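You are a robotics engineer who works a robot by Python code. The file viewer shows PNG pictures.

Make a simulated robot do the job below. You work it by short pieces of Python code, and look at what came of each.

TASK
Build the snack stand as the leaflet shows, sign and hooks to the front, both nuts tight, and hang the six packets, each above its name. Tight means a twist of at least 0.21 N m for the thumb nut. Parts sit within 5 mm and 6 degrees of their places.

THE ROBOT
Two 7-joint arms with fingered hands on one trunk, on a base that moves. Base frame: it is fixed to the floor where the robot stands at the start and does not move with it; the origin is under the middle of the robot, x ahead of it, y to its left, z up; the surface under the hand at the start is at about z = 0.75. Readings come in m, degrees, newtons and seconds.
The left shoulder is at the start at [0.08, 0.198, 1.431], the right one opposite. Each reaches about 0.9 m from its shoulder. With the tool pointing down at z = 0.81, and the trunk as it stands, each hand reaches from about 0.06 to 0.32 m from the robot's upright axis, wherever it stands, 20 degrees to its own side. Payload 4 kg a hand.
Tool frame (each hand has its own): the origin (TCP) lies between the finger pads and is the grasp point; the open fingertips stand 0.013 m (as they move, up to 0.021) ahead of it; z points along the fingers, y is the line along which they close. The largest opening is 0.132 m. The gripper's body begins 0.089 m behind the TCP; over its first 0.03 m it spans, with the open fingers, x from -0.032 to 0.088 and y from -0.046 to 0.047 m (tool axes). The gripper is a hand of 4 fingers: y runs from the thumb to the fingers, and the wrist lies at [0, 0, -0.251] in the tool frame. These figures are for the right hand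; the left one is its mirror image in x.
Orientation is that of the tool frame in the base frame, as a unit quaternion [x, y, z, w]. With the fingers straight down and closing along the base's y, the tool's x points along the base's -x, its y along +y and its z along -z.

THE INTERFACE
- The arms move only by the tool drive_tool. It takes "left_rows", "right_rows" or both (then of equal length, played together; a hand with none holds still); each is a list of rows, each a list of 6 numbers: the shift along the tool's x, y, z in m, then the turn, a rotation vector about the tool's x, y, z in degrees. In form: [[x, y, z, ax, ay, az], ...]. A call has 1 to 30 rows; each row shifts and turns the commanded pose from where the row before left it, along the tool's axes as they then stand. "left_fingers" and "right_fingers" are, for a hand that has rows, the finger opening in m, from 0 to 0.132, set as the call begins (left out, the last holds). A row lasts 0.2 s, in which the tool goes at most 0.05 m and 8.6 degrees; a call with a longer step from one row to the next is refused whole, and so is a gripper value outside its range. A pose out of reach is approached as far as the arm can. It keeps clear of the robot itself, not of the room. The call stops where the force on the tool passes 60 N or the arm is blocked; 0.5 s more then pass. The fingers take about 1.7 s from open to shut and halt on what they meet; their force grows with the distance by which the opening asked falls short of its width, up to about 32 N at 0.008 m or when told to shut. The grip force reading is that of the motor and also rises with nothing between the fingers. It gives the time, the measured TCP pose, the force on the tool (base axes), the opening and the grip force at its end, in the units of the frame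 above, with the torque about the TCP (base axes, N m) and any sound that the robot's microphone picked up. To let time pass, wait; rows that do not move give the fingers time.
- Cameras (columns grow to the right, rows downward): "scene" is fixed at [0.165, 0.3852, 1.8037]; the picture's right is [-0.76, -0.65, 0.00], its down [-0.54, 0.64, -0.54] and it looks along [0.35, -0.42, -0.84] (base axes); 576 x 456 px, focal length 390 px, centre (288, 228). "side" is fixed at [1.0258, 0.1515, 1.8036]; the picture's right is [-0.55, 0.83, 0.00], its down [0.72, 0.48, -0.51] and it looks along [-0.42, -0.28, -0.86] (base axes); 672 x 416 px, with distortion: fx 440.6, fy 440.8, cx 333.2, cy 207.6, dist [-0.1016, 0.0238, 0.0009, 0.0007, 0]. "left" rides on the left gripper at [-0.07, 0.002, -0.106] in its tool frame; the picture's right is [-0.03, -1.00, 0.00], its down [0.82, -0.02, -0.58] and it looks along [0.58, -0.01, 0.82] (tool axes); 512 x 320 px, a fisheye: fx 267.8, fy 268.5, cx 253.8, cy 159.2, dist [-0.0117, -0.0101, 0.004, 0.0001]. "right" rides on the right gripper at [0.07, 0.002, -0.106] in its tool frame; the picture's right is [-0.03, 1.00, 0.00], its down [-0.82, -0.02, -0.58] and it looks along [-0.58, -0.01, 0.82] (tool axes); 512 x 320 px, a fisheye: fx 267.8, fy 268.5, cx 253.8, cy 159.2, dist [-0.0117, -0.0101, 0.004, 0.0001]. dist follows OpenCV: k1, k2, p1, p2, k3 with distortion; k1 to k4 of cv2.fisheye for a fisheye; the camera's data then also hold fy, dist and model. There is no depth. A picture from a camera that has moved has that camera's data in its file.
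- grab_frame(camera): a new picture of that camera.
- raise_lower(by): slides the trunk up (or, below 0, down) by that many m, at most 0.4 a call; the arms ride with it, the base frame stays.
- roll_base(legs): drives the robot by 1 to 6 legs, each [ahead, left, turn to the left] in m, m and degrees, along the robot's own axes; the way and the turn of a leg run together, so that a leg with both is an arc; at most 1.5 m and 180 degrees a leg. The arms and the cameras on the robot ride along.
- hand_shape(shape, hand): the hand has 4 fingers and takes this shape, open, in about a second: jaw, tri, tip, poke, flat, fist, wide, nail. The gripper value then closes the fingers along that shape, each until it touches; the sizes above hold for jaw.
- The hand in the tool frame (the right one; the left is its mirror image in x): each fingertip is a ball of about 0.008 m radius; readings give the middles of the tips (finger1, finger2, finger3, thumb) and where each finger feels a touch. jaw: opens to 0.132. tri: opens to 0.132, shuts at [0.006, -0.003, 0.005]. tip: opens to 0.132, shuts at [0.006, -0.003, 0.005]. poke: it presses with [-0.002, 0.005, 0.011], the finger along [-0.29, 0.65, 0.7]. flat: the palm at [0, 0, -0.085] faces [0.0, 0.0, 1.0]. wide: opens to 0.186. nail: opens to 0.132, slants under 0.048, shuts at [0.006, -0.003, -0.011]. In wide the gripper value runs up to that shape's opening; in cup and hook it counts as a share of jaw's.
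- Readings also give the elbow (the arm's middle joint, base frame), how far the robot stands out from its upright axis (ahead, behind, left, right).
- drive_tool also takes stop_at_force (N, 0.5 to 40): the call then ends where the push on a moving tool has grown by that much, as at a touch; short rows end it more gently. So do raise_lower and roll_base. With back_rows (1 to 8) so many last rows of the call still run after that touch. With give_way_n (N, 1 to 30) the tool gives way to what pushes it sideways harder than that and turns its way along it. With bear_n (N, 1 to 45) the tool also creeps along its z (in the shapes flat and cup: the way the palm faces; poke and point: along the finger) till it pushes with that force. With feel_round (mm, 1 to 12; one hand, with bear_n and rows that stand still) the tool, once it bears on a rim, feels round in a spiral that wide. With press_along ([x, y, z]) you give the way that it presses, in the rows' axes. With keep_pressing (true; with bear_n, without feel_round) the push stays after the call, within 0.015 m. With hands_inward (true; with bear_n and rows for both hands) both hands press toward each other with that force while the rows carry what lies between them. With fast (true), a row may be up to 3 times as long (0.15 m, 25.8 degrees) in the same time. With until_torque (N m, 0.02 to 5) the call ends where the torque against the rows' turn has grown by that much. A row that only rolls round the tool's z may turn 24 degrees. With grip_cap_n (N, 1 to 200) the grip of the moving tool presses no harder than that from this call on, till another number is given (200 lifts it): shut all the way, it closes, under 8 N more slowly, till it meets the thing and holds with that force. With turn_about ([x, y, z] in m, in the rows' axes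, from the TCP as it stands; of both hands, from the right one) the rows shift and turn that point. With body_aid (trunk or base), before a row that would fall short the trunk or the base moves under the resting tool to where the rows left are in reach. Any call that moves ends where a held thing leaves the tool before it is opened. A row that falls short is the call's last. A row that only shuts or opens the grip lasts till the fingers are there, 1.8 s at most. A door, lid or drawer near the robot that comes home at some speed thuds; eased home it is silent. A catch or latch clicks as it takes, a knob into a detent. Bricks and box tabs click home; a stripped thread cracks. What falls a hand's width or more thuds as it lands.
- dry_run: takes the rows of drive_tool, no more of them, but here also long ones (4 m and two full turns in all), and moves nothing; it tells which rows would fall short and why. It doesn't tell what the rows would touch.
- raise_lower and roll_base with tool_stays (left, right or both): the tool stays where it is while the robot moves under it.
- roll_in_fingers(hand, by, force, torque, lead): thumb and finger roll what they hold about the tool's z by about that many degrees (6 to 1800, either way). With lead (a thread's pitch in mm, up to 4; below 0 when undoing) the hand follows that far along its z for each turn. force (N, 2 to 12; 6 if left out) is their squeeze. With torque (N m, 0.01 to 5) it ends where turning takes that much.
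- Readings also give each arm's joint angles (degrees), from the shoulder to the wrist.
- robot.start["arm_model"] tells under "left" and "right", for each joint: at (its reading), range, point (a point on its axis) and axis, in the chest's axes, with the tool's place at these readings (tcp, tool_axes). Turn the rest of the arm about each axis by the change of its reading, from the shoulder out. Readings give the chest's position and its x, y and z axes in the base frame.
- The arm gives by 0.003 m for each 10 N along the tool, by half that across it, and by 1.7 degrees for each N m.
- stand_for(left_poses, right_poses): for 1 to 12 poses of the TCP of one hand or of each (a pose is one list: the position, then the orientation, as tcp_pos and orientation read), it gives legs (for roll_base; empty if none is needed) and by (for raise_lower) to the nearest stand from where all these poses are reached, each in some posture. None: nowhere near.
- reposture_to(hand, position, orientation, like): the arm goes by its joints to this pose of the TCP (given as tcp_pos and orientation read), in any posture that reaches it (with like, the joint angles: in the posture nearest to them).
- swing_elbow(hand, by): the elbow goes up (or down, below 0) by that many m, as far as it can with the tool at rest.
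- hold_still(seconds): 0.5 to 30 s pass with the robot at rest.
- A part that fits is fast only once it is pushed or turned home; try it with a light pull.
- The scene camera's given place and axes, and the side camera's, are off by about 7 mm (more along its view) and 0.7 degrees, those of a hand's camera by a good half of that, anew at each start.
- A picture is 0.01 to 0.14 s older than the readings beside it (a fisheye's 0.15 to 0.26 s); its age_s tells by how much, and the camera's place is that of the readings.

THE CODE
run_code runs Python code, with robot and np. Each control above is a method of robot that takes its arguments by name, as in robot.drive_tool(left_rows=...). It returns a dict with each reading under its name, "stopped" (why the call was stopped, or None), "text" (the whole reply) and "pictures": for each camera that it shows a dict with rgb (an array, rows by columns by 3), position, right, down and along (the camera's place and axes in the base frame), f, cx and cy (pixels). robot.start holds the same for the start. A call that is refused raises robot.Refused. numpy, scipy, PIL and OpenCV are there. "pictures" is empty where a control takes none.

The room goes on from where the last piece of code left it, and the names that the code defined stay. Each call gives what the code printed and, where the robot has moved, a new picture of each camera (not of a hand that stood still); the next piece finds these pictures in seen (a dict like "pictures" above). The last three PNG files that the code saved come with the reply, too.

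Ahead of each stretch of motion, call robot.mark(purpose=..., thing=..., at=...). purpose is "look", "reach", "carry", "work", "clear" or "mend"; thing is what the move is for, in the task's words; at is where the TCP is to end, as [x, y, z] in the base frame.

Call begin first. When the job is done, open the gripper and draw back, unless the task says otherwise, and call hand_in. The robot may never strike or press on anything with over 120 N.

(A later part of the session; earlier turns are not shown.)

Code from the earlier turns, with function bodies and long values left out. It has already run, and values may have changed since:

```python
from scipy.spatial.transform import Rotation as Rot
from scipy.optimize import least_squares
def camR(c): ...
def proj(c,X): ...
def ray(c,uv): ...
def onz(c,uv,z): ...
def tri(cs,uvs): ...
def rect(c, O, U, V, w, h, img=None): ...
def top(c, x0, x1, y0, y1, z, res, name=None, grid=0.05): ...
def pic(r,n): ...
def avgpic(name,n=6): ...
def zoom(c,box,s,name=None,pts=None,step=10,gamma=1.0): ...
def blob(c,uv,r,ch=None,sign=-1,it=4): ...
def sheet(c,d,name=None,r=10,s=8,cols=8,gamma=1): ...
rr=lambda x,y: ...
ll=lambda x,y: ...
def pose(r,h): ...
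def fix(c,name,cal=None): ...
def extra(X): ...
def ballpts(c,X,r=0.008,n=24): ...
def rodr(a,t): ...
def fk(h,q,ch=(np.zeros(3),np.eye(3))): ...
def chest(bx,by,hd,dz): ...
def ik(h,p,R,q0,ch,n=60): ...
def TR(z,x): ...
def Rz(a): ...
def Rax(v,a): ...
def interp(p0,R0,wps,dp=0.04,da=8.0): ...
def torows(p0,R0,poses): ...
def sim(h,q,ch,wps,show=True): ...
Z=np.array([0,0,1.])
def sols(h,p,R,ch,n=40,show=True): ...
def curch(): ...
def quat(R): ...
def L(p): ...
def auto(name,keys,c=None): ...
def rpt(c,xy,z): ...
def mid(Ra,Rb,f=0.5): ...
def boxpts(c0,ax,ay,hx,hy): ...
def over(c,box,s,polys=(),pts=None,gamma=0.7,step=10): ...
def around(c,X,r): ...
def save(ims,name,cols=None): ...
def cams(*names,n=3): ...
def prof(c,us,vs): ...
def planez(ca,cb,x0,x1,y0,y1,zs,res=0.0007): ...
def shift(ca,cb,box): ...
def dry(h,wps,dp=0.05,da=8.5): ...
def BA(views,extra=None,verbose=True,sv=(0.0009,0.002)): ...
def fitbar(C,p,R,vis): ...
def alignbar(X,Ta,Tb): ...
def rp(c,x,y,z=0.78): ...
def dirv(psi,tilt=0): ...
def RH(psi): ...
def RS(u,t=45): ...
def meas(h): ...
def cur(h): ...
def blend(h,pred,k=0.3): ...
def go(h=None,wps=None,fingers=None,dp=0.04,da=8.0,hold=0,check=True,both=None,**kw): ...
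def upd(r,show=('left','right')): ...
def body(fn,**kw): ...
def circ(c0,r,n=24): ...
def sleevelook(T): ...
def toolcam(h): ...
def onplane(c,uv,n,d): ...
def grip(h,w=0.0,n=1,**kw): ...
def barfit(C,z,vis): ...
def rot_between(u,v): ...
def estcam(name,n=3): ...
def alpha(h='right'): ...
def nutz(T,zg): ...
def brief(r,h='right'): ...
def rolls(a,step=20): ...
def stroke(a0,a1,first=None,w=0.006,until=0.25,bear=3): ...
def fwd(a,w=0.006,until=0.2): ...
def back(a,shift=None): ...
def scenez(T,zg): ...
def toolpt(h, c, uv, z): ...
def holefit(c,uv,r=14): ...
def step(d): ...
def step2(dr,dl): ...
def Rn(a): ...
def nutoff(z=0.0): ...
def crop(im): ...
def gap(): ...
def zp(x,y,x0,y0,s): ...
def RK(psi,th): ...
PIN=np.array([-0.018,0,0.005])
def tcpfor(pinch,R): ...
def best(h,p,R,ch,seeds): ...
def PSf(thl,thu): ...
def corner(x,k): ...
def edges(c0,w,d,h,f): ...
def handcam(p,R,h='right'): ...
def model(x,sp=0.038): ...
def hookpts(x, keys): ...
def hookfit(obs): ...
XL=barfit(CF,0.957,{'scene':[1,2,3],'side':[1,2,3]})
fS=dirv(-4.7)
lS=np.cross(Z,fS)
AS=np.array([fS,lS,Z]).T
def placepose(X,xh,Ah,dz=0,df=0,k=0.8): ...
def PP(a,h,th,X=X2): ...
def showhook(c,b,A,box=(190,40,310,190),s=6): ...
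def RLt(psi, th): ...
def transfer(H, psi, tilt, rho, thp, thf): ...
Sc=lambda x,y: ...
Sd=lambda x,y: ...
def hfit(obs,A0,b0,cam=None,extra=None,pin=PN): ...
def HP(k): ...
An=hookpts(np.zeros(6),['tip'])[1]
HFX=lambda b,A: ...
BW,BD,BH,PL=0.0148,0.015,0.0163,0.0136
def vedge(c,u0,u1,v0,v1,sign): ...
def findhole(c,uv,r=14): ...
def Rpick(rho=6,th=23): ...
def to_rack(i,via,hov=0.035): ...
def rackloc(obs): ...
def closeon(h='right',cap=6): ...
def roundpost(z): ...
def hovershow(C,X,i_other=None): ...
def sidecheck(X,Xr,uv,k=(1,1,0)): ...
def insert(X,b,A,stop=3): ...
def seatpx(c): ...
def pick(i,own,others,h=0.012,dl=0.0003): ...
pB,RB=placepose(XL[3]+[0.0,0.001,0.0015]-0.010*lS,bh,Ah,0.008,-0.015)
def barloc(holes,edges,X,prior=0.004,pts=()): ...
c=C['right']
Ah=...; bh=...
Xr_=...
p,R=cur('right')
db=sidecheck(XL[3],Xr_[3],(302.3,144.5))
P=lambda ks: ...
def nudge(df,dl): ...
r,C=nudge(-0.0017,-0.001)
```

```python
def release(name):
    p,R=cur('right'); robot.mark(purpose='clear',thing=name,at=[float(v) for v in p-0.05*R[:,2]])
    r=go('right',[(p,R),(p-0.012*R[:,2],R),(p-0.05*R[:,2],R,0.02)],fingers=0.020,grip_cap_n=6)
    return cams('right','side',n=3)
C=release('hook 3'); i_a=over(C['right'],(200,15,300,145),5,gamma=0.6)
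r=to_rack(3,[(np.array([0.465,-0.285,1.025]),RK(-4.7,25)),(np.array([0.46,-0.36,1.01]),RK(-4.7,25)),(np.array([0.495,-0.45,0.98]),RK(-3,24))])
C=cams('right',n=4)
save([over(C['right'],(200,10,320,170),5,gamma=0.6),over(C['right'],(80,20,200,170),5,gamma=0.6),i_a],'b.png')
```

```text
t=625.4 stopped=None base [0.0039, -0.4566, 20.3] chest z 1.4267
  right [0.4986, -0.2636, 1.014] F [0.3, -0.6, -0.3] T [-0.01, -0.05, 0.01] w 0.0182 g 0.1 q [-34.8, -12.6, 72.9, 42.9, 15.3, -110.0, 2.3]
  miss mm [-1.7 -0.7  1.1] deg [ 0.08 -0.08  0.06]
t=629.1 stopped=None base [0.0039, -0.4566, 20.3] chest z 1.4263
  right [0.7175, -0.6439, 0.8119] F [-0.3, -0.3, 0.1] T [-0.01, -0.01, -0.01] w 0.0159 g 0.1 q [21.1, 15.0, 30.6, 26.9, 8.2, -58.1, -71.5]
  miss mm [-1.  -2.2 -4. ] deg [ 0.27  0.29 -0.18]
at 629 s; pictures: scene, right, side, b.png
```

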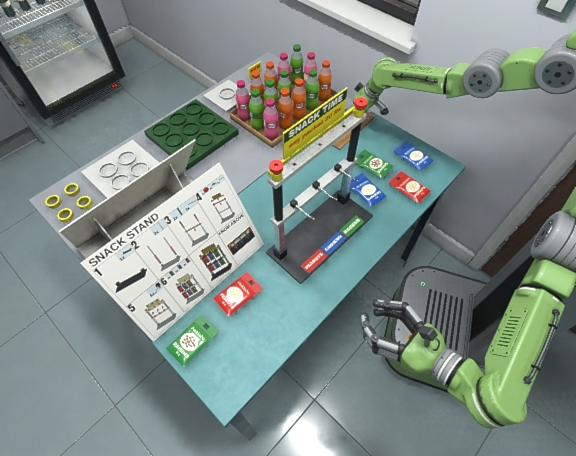

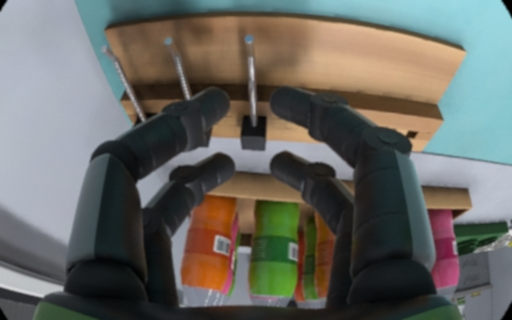

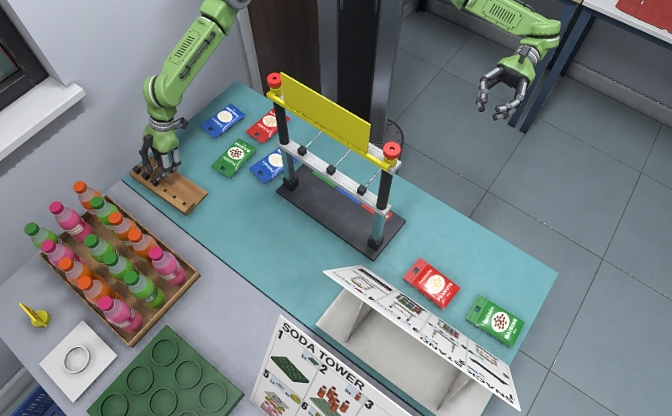

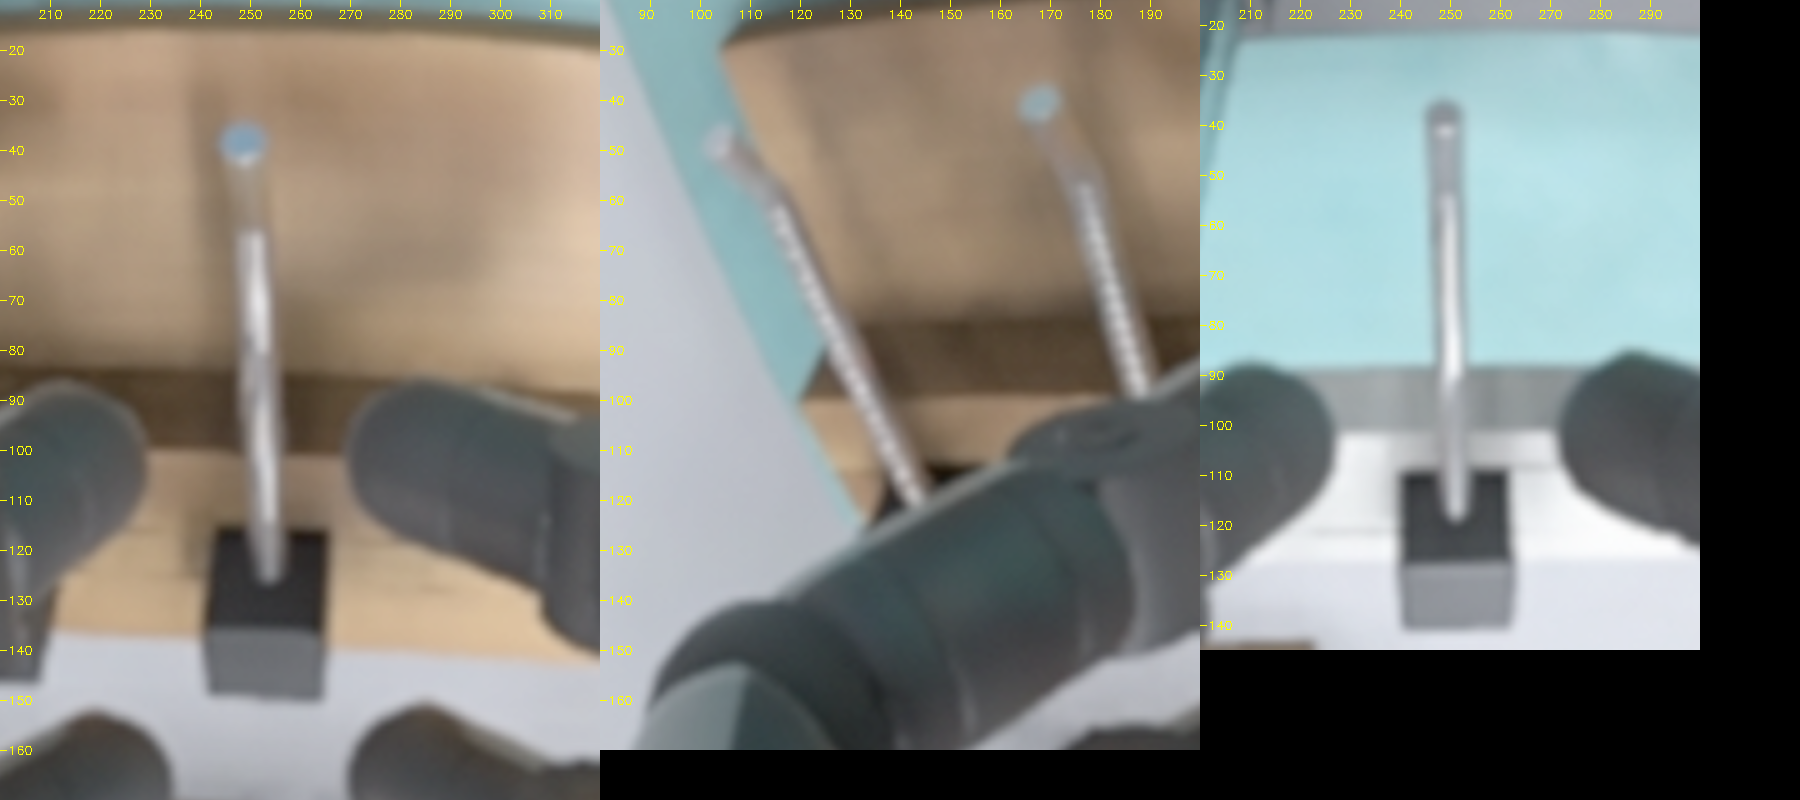

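```python
uh=findhole(C['right'],(411,134),10); print(uh)
oth=[(4,'tip',(167.8,40.7)),(5,'tip',(104,48.6))]+([(0,('p',(0,0,-0.0015)),tuple(uh))] if uh is not None else [])
C,A1=pick(3,{(-1,-1,0):(243.3,115.4),(-1,1,0):(265.8,116.3),(-1,-1,1):(240.2,135.5),(-1,1,1):(265,136.3),(1,-1,1):(241.8,149.2),(1,1,1):(264.6,150),'tip':(248.6,38)},oth)
```

```text
None
rack shift [ 1.2  0.6 -0.7] [ 0.13  0.04 -0.21] res 0.5 0.25
b [-0.0154  0.0022  0.0506] rot (hook axes) [-1.1 -0.5  0.2] pinch [-14.9   1.5  43.2] res 0.32 wire angle 112.3
by size [ 0.2 -0.2 -0. ]
t=631.8 stopped=None base [0.0039, -0.4566, 20.3] chest z 1.4264
  right [0.7321, -0.6447, 0.7857] F [0.6, 0.1, 1.3] T [-0.01, 0.0, 0.03] w 0.0164 g 0.1 q [21.2, 30.1, 14.1, 18.9, 3.7, -47.0, -73.1]
  * right_touch [None, None, [-0.0166, -0.0315, 0.0024], None]
  miss mm [-1.2 -0.3  2. ] deg [ 0.06  0.1  -0.03]
[None, None, [-0.0166, -0.0315, 0.0024], None]
at 632 s; pictures: scene, right, side, b.png
```

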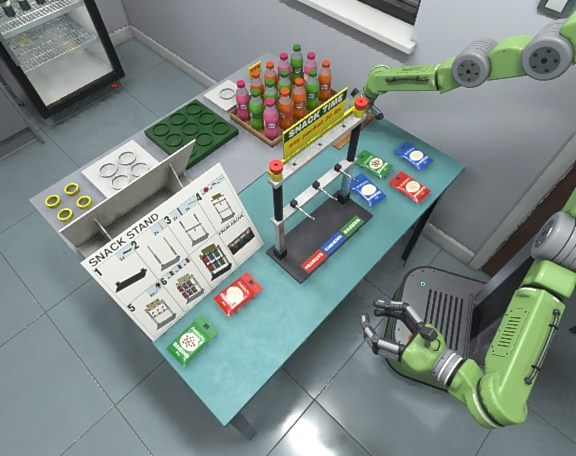

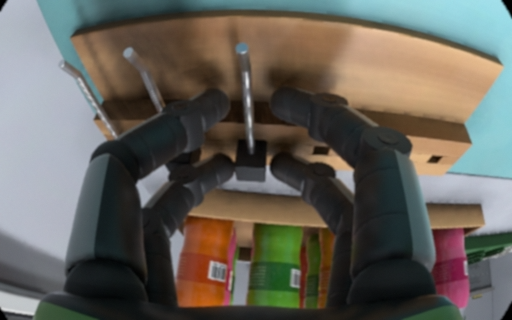

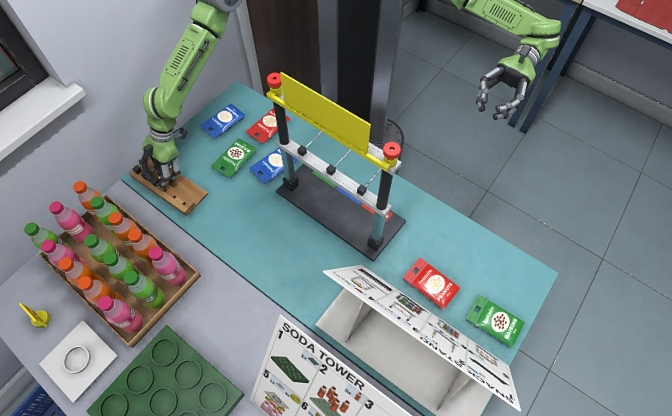

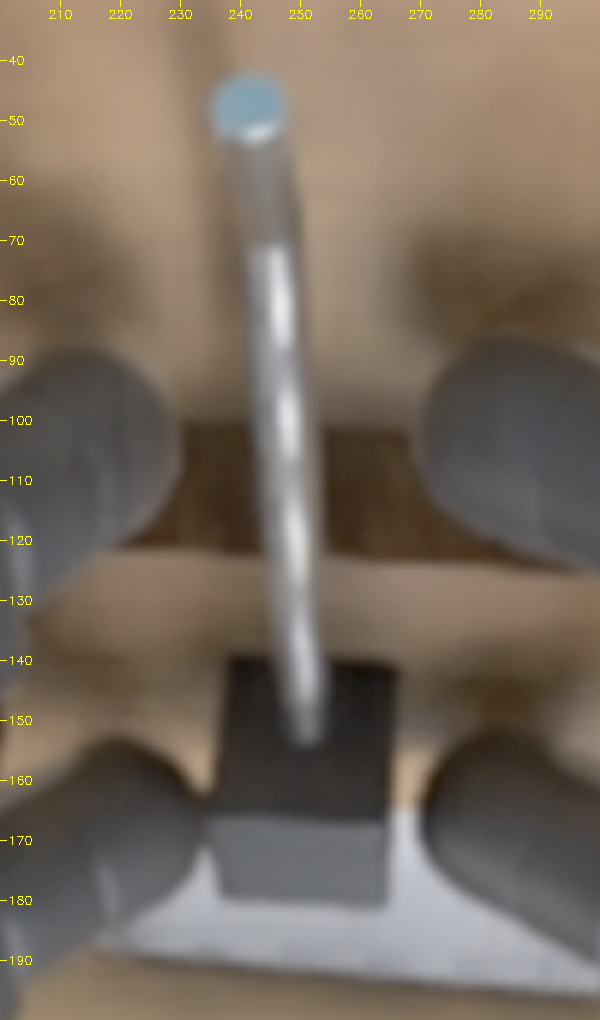

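```python
def grab(own,name,at):
    b1,A1=hfit(own,An,np.array([-0.014,0,0.015]),pin=PIN); pin_=A1.T@(PIN-b1)
    assert abs(pin_[0])<0.0042 and 0.008<pin_[2]<0.0132
    r=closeon(); p,R=cur('right')
    robot.mark(purpose='carry',thing=name,at=at)
    r=go('right',[(p+0.016*Z,R,0.005),(p+0.035*Z,R,0.012)],stop_at_force=5); print(r['right_fingertips'])
    C=cams('right',n=4); save([over(C['right'],(200,30,300,200),6,gamma=0.6)],'b.png'); return C
C=grab({(-1,-1,0):(238,139.3),(-1,1,0):(266,140.7),(-1,-1,1):(235,165.8),(-1,1,1):(264.2,166.8),(1,-1,1):(237,180),(1,1,1):(264.7,181.4),'tip':(241.3,47.5)},'hook 4 to the upper bar, left hole',[0.536,-0.091,1.131])
CF=cams('scene',n=6); XU=barfit(CF,1.1215,{'scene':[1,2,3]}); print(np.round(XU,4))
def upper_route(i,pB,RB):
    w=[(np.array([0.62,-0.54,0.90]),RK(-3,30),0.032),(np.array([0.495,-0.45,1.05]),RK(-4.7,42),0.032),(np.array([0.468,-0.34,1.14]),RK(-4.7,44),0.032)]
    if i<3: w.append((pB-0.035*fS-0.045*lS+0.012*Z,mid(RK(-4.7,44),RB,0.6),0.032))
    else: w.append((pB-0.028*fS-0.006*lS+0.004*Z,mid(RK(-4.7,44),RB,0.5),0.03))
    return w+[(pB,RB,0.016)]
for i in (1,2,3):
    pB,RB=placepose(XU[i]-0.010*lS,np.array([-0.013,0,0.015]),Rax(An[:,1],-2)@An,0.009,-0.015); pD,_=placepose(XU[i],np.array([-0.013,0,0.015]),Rax(An[:,1],-2)@An,-PL,0)
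    print(i,dry('right',upper_route(i,pB,RB)+[(pD,RB)])[:300])
```

```text
b [-0.0128  0.0009  0.0165] rot (hook axes) [ 4.7 -2.8  0.7] pinch [ 0.4  0.1 12.6] res 0.38 wire angle 112.1
t=633.3 stopped=None base [0.0039, -0.4566, 20.3] chest z 1.4264
  g 6.3 [[0.0183, 0.0058, 0.0046], [-0.0182, 0.0131, 0.0046], [-0.018, -0.015, 0.0056], [0.0172, -0.0049, 0.0045]] [None, [-0.0177, 0.007, 0.0059], [-0.0197, -0.0086, 0.0043], None] [-0.07, 0.04, 0.09]
t=635.4 stopped=None base [0.0039, -0.4566, 20.3] chest z 1.4264
  right [0.7309, -0.6436, 0.8195] F [0.6, -0.2, 0.7] T [-0.03, -0.01, -0.01] w 0.0031 g 6.0 q [21.0, 19.4, 28.1, 24.2, 7.8, -57.1, -71.6]
  * right_touch [None, [-0.0184, 0.0069, 0.0057], [-0.0189, -0.0088, 0.0043], None]
  miss mm [-2.1  0.9  0.2] deg [ 0.08  0.06 -0.25]
[[0.0183, 0.0058, 0.0046], [-0.0183, 0.0119, 0.0057], [-0.018, -0.015, 0.0056], [0.0172, -0.0049, 0.0045]]
fit [ 0. -0.  0. -0. -0.  0.] [-0.1  0.7  0.6] [ 0.15 -0.05]
[[ 0.559  -0.0352  1.122 ]
 [ 0.5544 -0.0921  1.122 ]
 [ 0.5471 -0.1798  1.1221]
 [ 0.5399 -0.2675  1.1222]
 [ 0.5353 -0.3243  1.1222]]
1 every row is in reach
right fingertips at the last pose, as now bent (base frame): [[0.521, -0.083, 1.119], [0.555, -0.08, 1.133], [0.553, -0.107, 1.133], [0.521, -0.094, 1.118]]
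2 every row is in reach
right fingertips at the last pose, as now bent (base frame): [[0.514, -0.171, 1.119], [0.548, -0.168, 1.133], [0.546, -0.195, 1.133], [0.514, -0.182, 1.118]]
3 every row is in reach
right fingertips at the last pose, as now bent (base frame): [[0.507, -0.259, 1.12], [0.541, -0.255, 1.133], [0.538, -0.282, 1.133], [0.506, -0.27, 1.119]]
at 635 s; pictures: scene, right, side, b.png
```

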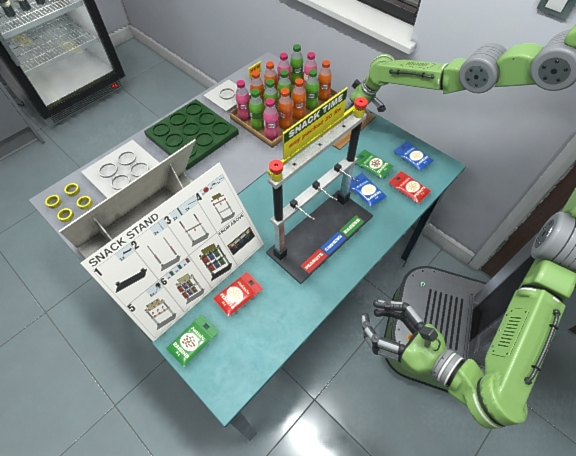

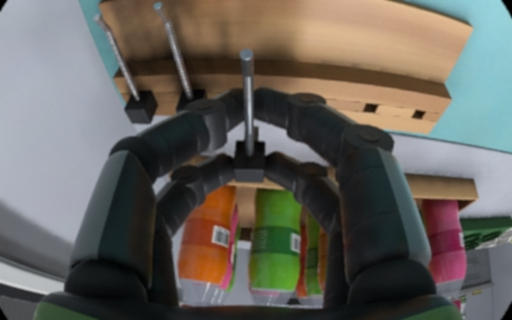

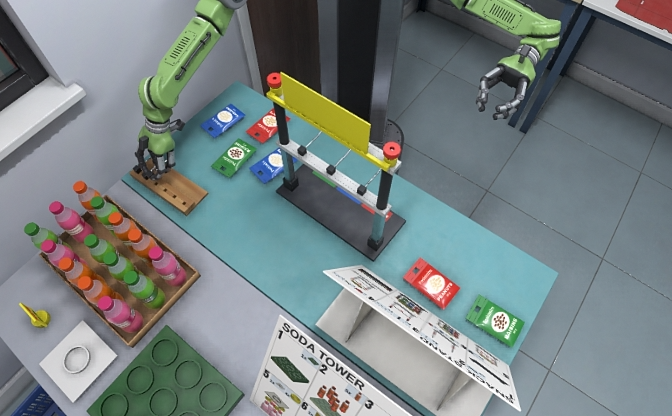

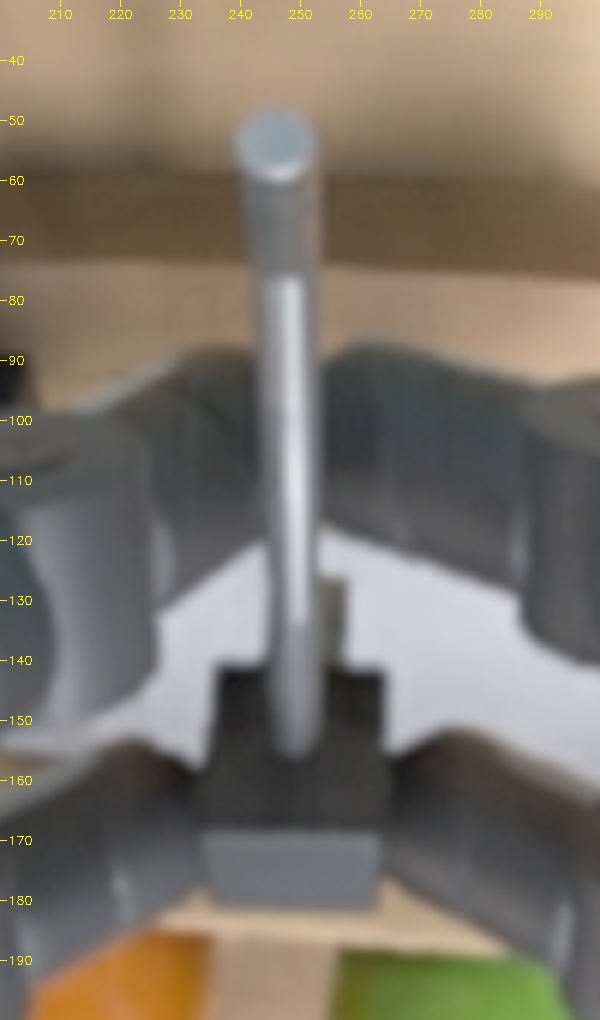

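```python
bh,Ah=hfit({(-1,-1,0):(235.7,141.2),(-1,1,0):(264.4,141.4),(-1,-1,1):(233.8,168.3),(-1,1,1):(263.8,168.5),(1,-1,1):(235.6,181.3),(1,1,1):(263,181.7),'tip':(246,54.2)},An,np.array([-0.012,0,0.015]),pin=PIN,extra=HFX)
pB,RB=placepose(XU[1]+[0.0,0.001,0.0015]-0.010*lS,bh,Ah,0.008,-0.015)
r=go('right',upper_route(1,pB,RB)); print(r['right_fingertips'])
C=cams('right','scene',n=5)
save([over(C['right'],(200,35,300,195),6,gamma=0.6),over(C['right'],(20,90,160,170),5,gamma=0.7),over(C['scene'],around(C['scene'],XU[1]+0.015*Z,14),22,gamma=0.6,step=5)[:,:590]],'b.png')
```

```text
b [-0.0126 -0.0004  0.0155] rot (hook axes) [ 1.9 -0.4 -1.3] pinch [ 0.5  0.8 11.8] res 0.52 wire angle 114.6
t=642.3 stopped=None base [0.0039, -0.4566, 20.3] chest z 1.4243
  right [0.5215, -0.0957, 1.1533] F [0.2, -0.6, 0.1] T [-0.03, 0.03, 0.03] w 0.0035 g 6.1 q [-42.9, 44.2, 46.8, 13.1, 15.5, -116.3, 11.9]
  * right_touch [None, [-0.0188, 0.0066, 0.0051], [-0.019, -0.0085, 0.0042], None]
  miss mm [ 0.8  2.4 -0.6] deg [ 0.13 -0.   -0.17]
[[0.0183, 0.0058, 0.0046], [-0.0183, 0.0119, 0.0057], [-0.018, -0.015, 0.0056], [0.0172, -0.0049, 0.0045]]
at 642 s; pictures: scene, right, side
```

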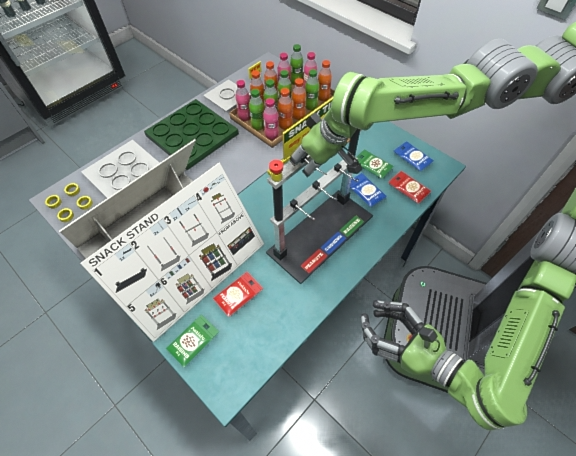

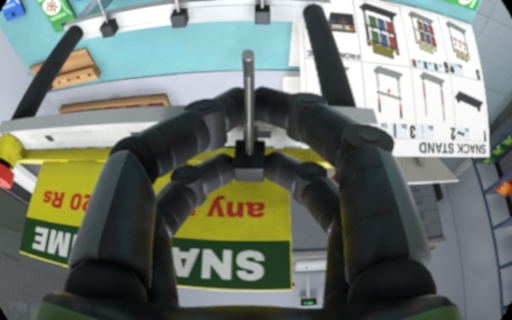

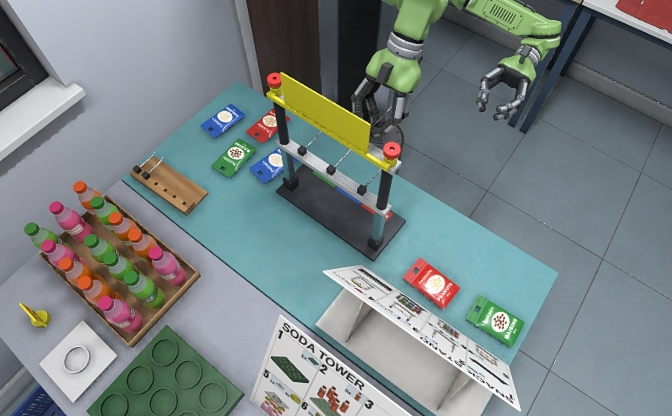

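```python
C.update(cams('side',n=4))
save([over(C['right'],(200,35,300,195),6,gamma=0.6),over(C['right'],(20,90,140,170),5,gamma=0.7),over(C['side'],around(C['side'],XU[1]+0.03*Z,15),20,gamma=0.6,step=5)],'b.png')
```

```text
at 642 s; pictures: b.png
```

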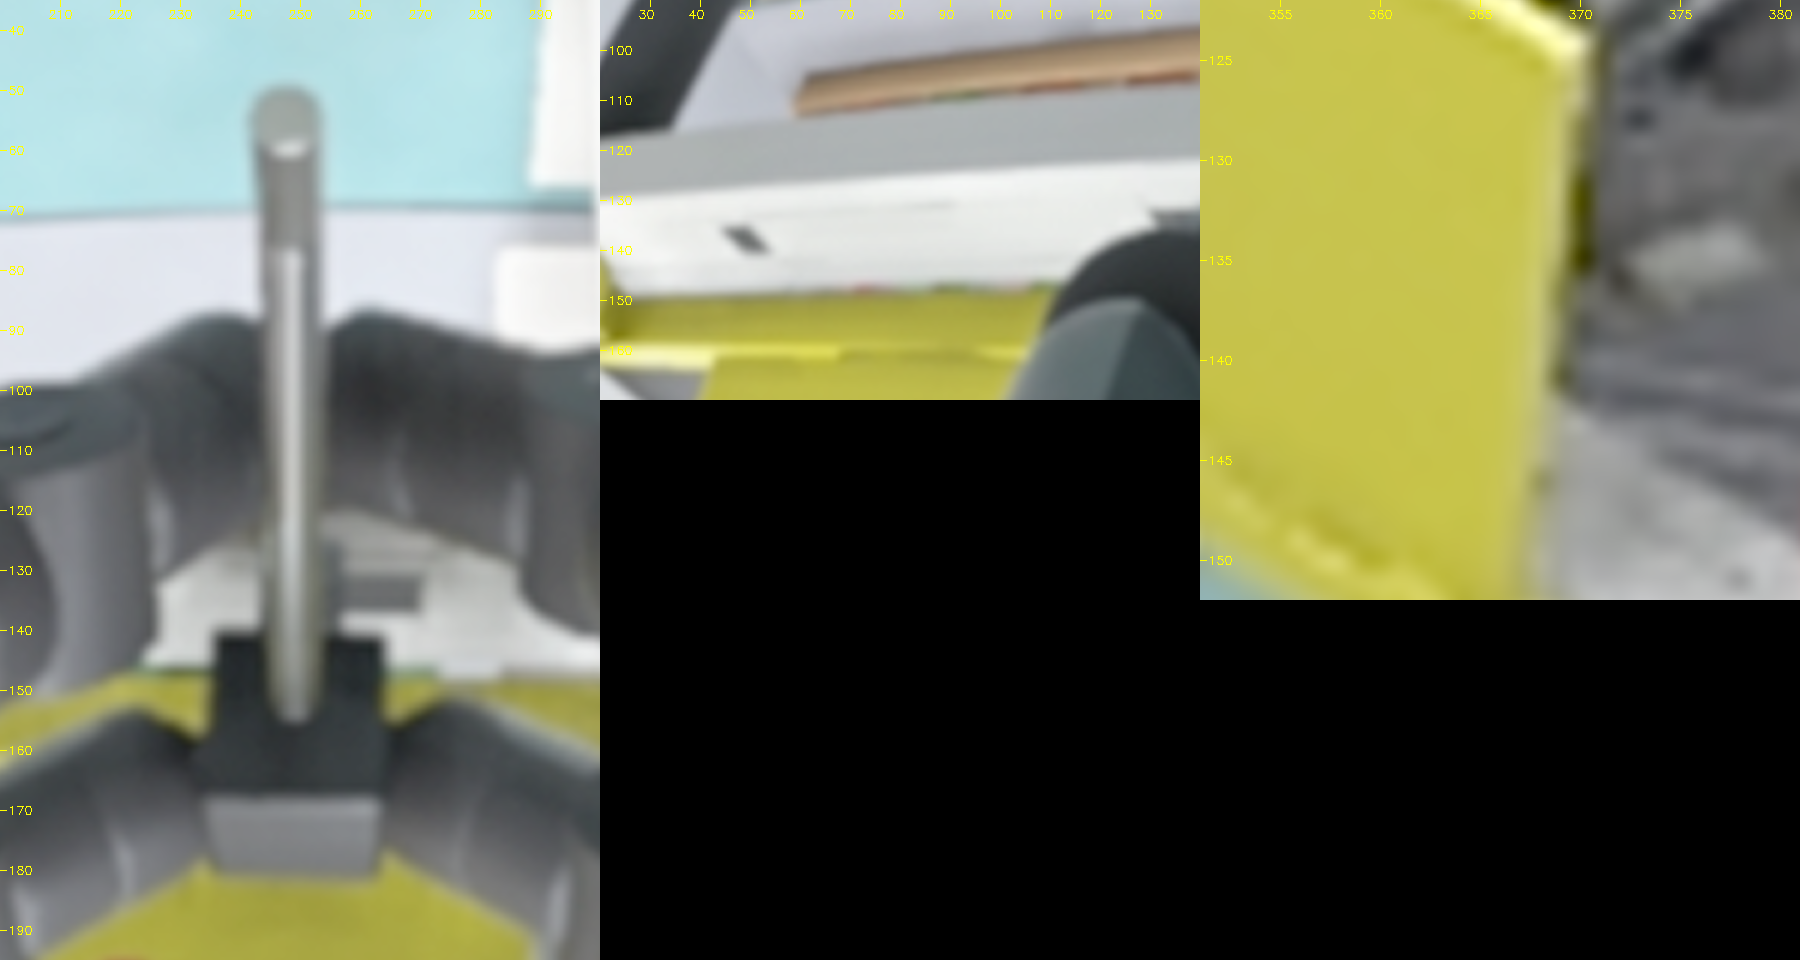

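```python
c=C['right']
bh,Ah=hfit({(-1,-1,0):(235.6,140.6),(-1,1,0):(264.2,140.9),(-1,-1,1):(233.8,167.7),(-1,1,1):(263.8,168.3),(1,-1,1):(235.8,181),(1,1,1):(263,181.7),'tip':(247.5,55)},An,bh,pin=PIN,extra=HFX)
u3=findhole(c,(49,138),9); print(u3)
Xr_=barloc({1:(263.9,134),3:u3},[('ft',vedge(c,95,105,119,129,1)),('bt',(268,146.2))],XU)
r=insert(Xr_[1]-0.0004*fS,bh,Ah)
C=cams('right',n=3); print('seat px',seatpx(C['right'])); save([over(C['right'],(200,35,300,195),6,gamma=0.6)],'b.png')
```

```text
b [-0.0124 -0.0005  0.0157] rot (hook axes) [ 1.8  0.1 -1.7] pinch [ 0.5  0.9 12. ] res 0.42 wire angle 115.1
[ 49.19038399 137.88205873]
shift mm [ 0.9 -0.3  2. ] sd [0.7 0.3 0.5] rot [-0.03  0.03  0.02] res [ 0.  -0.2 -0.  -0.3  0.8  0. ]
t=644.6 stopped=stopped in row 8 (right hand): the force on the tool changed by as much as was asked; the  base [0.0039, -0.4566, 20.3] chest z 1.4243
  right [0.5365, -0.0911, 1.1463] F [-0.4, -0.3, 1.4] T [0.01, -0.02, 0.0] w 0.0033 g 5.6 q [-41.8, 48.7, 40.8, 12.6, 13.8, -112.7, 9.3]
  * right_touch [None, [-0.0183, 0.0066, 0.0046], [-0.019, -0.0093, 0.0045], None]
  miss mm [-0.6 -0.5 14.4] deg [0.07 0.17 0.  ]
peg depth mm -0.2
seat px 3.68
at 645 s; pictures: scene, right, side, b.png
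```

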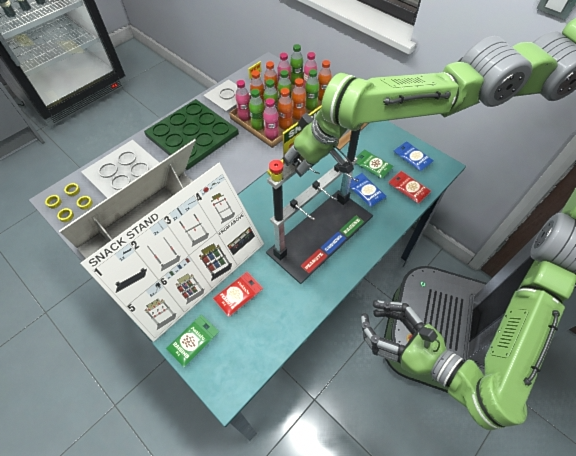

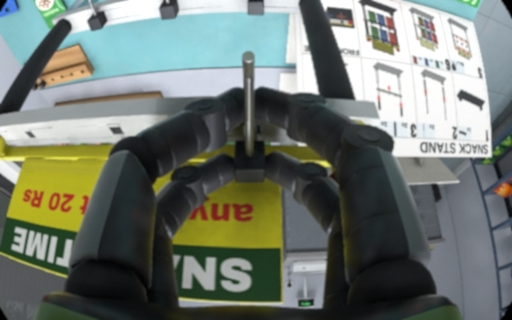

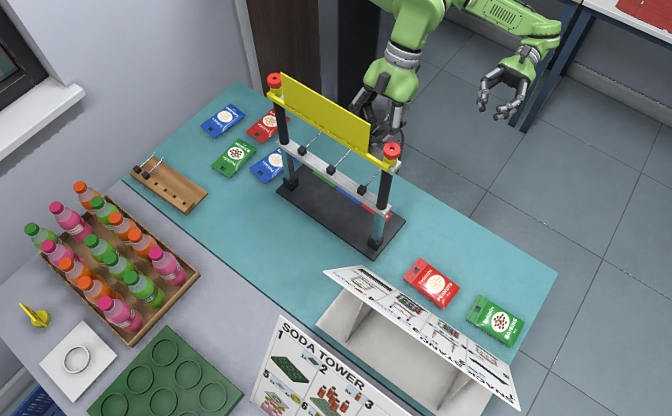

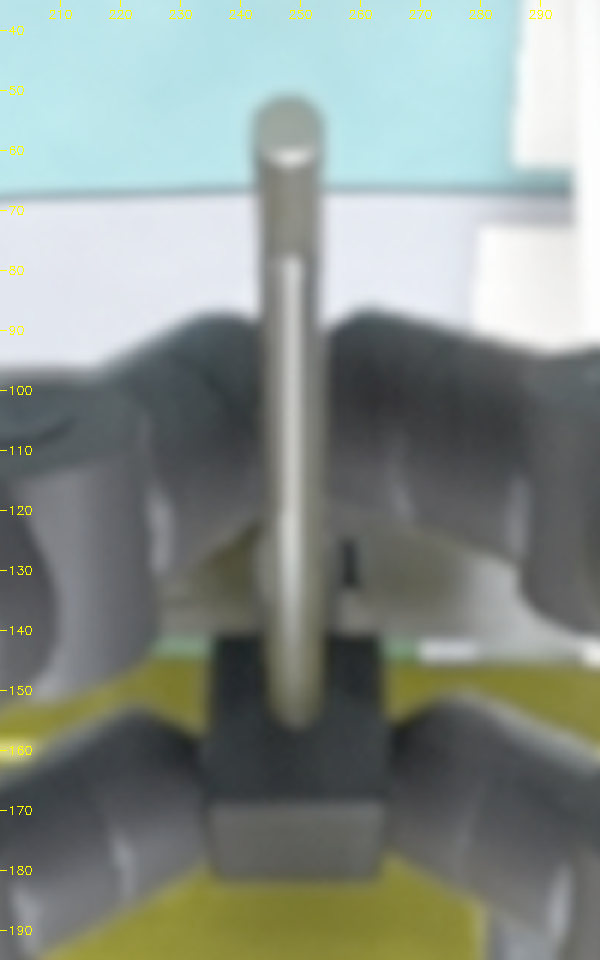

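```python
r,C=nudge(0.0,+0.0017)
print(r['text'] if isinstance(r,dict) else r)
```

```text
t=646.1 stopped=stopped in row 5 (right hand): the force on the tool changed by as much as was asked; the  base [0.0039, -0.4566, 20.3] chest z 1.4203
  right [0.5366, -0.0871, 1.1437] F [-0.3, -0.4, -0.1] T [0.01, 0.02, 0.0] w 0.0033 g 6.1 q [-41.9, 49.7, 37.7, 15.7, 14.4, -114.0, 9.7]
  * right_touch [None, [-0.0179, 0.007, 0.0055], [-0.0176, -0.0094, 0.0047], None]
  miss mm [-0.   2.3 11.9] deg [-0.1   0.09  0.09]
sank mm 2.6
seat px 6.48
clock: 646.1
left_tcp_pos: [0.2188, 0.0591, 1.029]
left_orientation: [0.032, 0.793, -0.026, 0.608]
left_ft_force: [0.2, -0.4, 0.2]
left_ft_torque: [0.02, 0.0, -0.02]
left_grip_width: 0.0219
left_gripper_force: 0.0
left_shape: jaw
left_fingertips: [[-0.018, 0.0191, 0.0047], [0.0176, 0.0191, 0.0052], [0.0181, -0.0188, 0.0052], [-0.0193, -0.0184, 0.0061]]
left_joint angles: [76.1, -40.5, 83.6, 34.9, 114.0, -120.5, 26.6]
left_elbow: [0.0066, -0.2108, 1.1946]
right_tcp_pos: [0.5366, -0.0871, 1.1437]
right_orientation: [0.025, 0.976, -0.019, 0.215]
right_ft_force: [-0.3, -0.4, -0.1]
right_ft_torque: [0.01, 0.02, 0.0]
right_grip_width: 0.0033
right_gripper_force: 6.1
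right_shape: tip
right_fingertips: [[0.0183, 0.0058, 0.0046], [-0.0183, 0.0119, 0.0057], [-0.0186, -0.015, 0.0041], [0.0184, -0.0048, 0.0041]]
right_touch: [-, [-0.0179, 0.007, 0.0055], [-0.0176, -0.0094, 0.0047], -]
right_joint angles: [-41.9, 49.7, 37.7, 15.7, 14.4, -114.0, 9.7]
right_elbow: [0.2889, -0.3509, 1.342]
right joints allow a turn about the tool's z of: [160.0, -180.0]
trunk travel left (down, up): [-0.831, 0.009]
robot x, y, heading: [0.0039, -0.4566, 20.3]
stands out: [0.663, 0.275, 0.575, 0.291]
chest position: [0.008, -0.4529, 1.4203]
chest axes: [[0.9372, 0.3488, -0.0019], [-0.3488, 0.9372, -0.0017], [0.0012, 0.0023, 1.0]]
stopped in row 5 (right hand): the force on the tool changed by as much as was asked; the commanded pose now lies on the row's line, as far along as the tool got
at 646 s; pictures: scene, side, b.png
```

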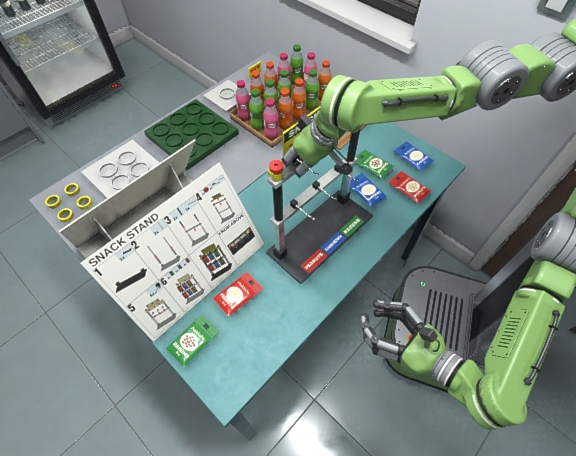

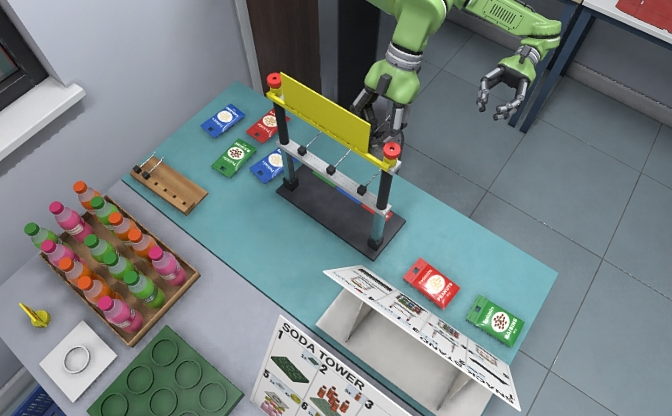

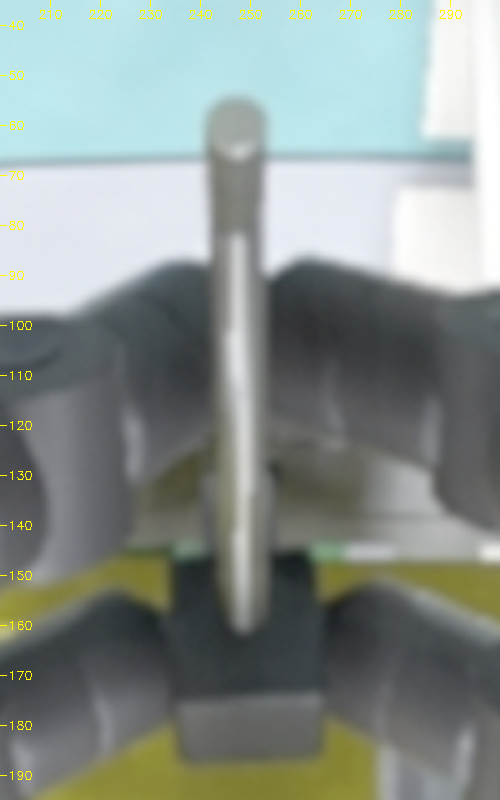

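```python
import inspect
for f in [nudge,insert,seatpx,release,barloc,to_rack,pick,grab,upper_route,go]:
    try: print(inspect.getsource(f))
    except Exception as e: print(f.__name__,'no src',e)
C=cams('right',n=4)
print(type(C))
```

```text
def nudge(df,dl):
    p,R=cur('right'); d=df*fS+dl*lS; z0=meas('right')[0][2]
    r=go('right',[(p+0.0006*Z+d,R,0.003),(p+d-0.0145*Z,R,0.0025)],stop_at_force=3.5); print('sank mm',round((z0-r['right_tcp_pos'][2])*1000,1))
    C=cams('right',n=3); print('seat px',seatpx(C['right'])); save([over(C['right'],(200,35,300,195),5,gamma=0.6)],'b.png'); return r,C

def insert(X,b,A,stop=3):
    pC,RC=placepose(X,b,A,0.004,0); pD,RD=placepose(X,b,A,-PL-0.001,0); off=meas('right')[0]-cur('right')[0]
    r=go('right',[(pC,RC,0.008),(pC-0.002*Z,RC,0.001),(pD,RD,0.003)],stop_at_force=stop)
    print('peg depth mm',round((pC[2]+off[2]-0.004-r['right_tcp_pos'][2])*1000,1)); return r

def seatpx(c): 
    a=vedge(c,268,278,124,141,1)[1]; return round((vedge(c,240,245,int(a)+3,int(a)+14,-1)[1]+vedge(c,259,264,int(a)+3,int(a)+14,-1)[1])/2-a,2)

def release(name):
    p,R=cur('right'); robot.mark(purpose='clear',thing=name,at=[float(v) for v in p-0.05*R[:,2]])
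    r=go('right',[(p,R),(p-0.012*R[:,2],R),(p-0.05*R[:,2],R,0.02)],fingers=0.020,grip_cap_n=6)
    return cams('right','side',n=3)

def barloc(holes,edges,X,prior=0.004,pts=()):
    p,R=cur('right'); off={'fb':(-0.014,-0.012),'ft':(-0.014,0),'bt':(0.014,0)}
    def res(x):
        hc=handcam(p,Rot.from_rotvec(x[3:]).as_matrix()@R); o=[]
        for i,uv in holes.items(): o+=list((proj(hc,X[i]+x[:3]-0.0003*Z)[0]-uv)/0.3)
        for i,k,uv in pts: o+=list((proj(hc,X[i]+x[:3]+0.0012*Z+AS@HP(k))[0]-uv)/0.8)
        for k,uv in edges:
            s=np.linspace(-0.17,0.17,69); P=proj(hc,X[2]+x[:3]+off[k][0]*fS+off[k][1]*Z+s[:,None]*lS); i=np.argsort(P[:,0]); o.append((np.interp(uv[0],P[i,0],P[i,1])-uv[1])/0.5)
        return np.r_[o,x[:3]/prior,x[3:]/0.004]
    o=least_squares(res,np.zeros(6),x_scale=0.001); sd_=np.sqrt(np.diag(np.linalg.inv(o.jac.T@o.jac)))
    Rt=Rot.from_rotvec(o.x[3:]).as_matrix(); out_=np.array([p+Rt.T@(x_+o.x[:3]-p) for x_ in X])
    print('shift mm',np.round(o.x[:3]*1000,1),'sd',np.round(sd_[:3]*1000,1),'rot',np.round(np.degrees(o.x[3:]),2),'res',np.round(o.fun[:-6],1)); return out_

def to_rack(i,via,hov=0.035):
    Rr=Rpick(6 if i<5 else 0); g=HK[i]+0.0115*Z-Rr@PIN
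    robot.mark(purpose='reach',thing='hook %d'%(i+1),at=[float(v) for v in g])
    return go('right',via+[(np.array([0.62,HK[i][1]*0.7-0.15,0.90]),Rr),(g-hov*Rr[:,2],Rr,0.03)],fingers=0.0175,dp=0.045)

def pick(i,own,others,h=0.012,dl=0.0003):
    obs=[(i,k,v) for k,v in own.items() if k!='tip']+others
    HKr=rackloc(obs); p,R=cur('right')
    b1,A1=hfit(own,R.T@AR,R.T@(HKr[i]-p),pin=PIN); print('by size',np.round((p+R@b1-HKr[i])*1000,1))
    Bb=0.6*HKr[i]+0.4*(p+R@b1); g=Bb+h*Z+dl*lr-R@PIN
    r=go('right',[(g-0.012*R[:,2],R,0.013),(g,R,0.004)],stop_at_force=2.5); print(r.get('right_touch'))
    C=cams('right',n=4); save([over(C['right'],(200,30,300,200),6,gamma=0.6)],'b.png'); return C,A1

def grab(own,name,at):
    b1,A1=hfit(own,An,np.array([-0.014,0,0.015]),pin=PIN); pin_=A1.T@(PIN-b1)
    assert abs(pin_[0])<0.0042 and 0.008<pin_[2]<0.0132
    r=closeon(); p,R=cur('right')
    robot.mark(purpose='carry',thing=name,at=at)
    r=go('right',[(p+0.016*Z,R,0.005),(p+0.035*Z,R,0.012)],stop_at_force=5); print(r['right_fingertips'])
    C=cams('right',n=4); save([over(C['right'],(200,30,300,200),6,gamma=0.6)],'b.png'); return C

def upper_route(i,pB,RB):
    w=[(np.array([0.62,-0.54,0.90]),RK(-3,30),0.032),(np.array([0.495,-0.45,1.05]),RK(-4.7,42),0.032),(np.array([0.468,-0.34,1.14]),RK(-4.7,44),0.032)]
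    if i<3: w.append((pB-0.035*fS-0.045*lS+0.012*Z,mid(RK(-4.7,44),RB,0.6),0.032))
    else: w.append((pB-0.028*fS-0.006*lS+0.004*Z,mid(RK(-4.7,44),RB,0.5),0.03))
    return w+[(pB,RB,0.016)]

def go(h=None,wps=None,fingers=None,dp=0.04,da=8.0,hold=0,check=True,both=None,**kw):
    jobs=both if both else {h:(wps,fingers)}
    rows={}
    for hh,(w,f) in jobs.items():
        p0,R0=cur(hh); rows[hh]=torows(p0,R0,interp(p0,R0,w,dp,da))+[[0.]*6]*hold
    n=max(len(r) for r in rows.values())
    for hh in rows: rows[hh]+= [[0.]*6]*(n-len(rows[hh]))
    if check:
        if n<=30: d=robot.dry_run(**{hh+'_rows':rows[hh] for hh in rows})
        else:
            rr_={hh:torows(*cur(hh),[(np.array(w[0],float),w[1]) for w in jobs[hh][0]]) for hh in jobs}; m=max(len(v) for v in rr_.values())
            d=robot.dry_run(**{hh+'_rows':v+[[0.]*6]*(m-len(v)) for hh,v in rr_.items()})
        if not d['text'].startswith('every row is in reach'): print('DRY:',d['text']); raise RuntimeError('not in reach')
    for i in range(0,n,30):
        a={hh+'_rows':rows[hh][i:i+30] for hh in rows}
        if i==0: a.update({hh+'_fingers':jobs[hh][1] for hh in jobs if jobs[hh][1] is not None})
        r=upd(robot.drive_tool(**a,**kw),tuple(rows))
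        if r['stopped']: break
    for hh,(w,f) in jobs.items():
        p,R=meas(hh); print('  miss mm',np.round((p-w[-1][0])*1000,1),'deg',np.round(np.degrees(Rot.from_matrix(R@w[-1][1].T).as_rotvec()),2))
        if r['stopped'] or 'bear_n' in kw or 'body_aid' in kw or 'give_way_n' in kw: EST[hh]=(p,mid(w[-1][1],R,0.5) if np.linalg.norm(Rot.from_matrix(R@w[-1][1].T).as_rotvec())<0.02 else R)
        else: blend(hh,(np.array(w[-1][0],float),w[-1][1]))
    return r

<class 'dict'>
at 646 s; pictures: none, as the robot has not moved
```

```python
C=cams('right','scene','side',n=6)
save([over(C['right'],(215,100,290,175),12,gamma=0.55)],'b.png')
save([over(C['right'],(130,0,380,260),3,gamma=0.7)],'c.png')
print(meas('right'),cur('right'))
print(bh,Ah, Xr_)
p,R=meas('right'); print(p+R@bh, PL)
```

```text
(array([ 0.5366, -0.0871,  1.1437]), array([[-0.90628004,  0.05698214,  0.41881921],
       [ 0.04063866,  0.99802758, -0.04784819],
       [-0.42071961, -0.02634361, -0.90680815]])) (array([ 0.5366, -0.0871,  1.1437]), array([[-0.90592322,  0.05776316,  0.41948367],
       [ 0.04170808,  0.99800709, -0.0473528 ],
       [-0.42138292, -0.02540215, -0.90652698]]))
[-0.01241838 -0.0004744   0.01566145] [[-0.9050456  -0.03969683 -0.42345793]
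 [-0.02922333  0.99908585 -0.03120049]
 [ 0.42430939 -0.01586302 -0.90537832]] [[ 0.56001837 -0.03552502  1.12400289]
 [ 0.55532711 -0.09233164  1.12401827]
 [ 0.54808446 -0.18003309  1.12404202]
 [ 0.54084182 -0.26773453  1.12406577]
 [ 0.53615056 -0.32454115  1.12408115]]
[ 0.55438682 -0.08882751  1.13473523] 0.0136
at 646 s; pictures: b.png, c.png
```

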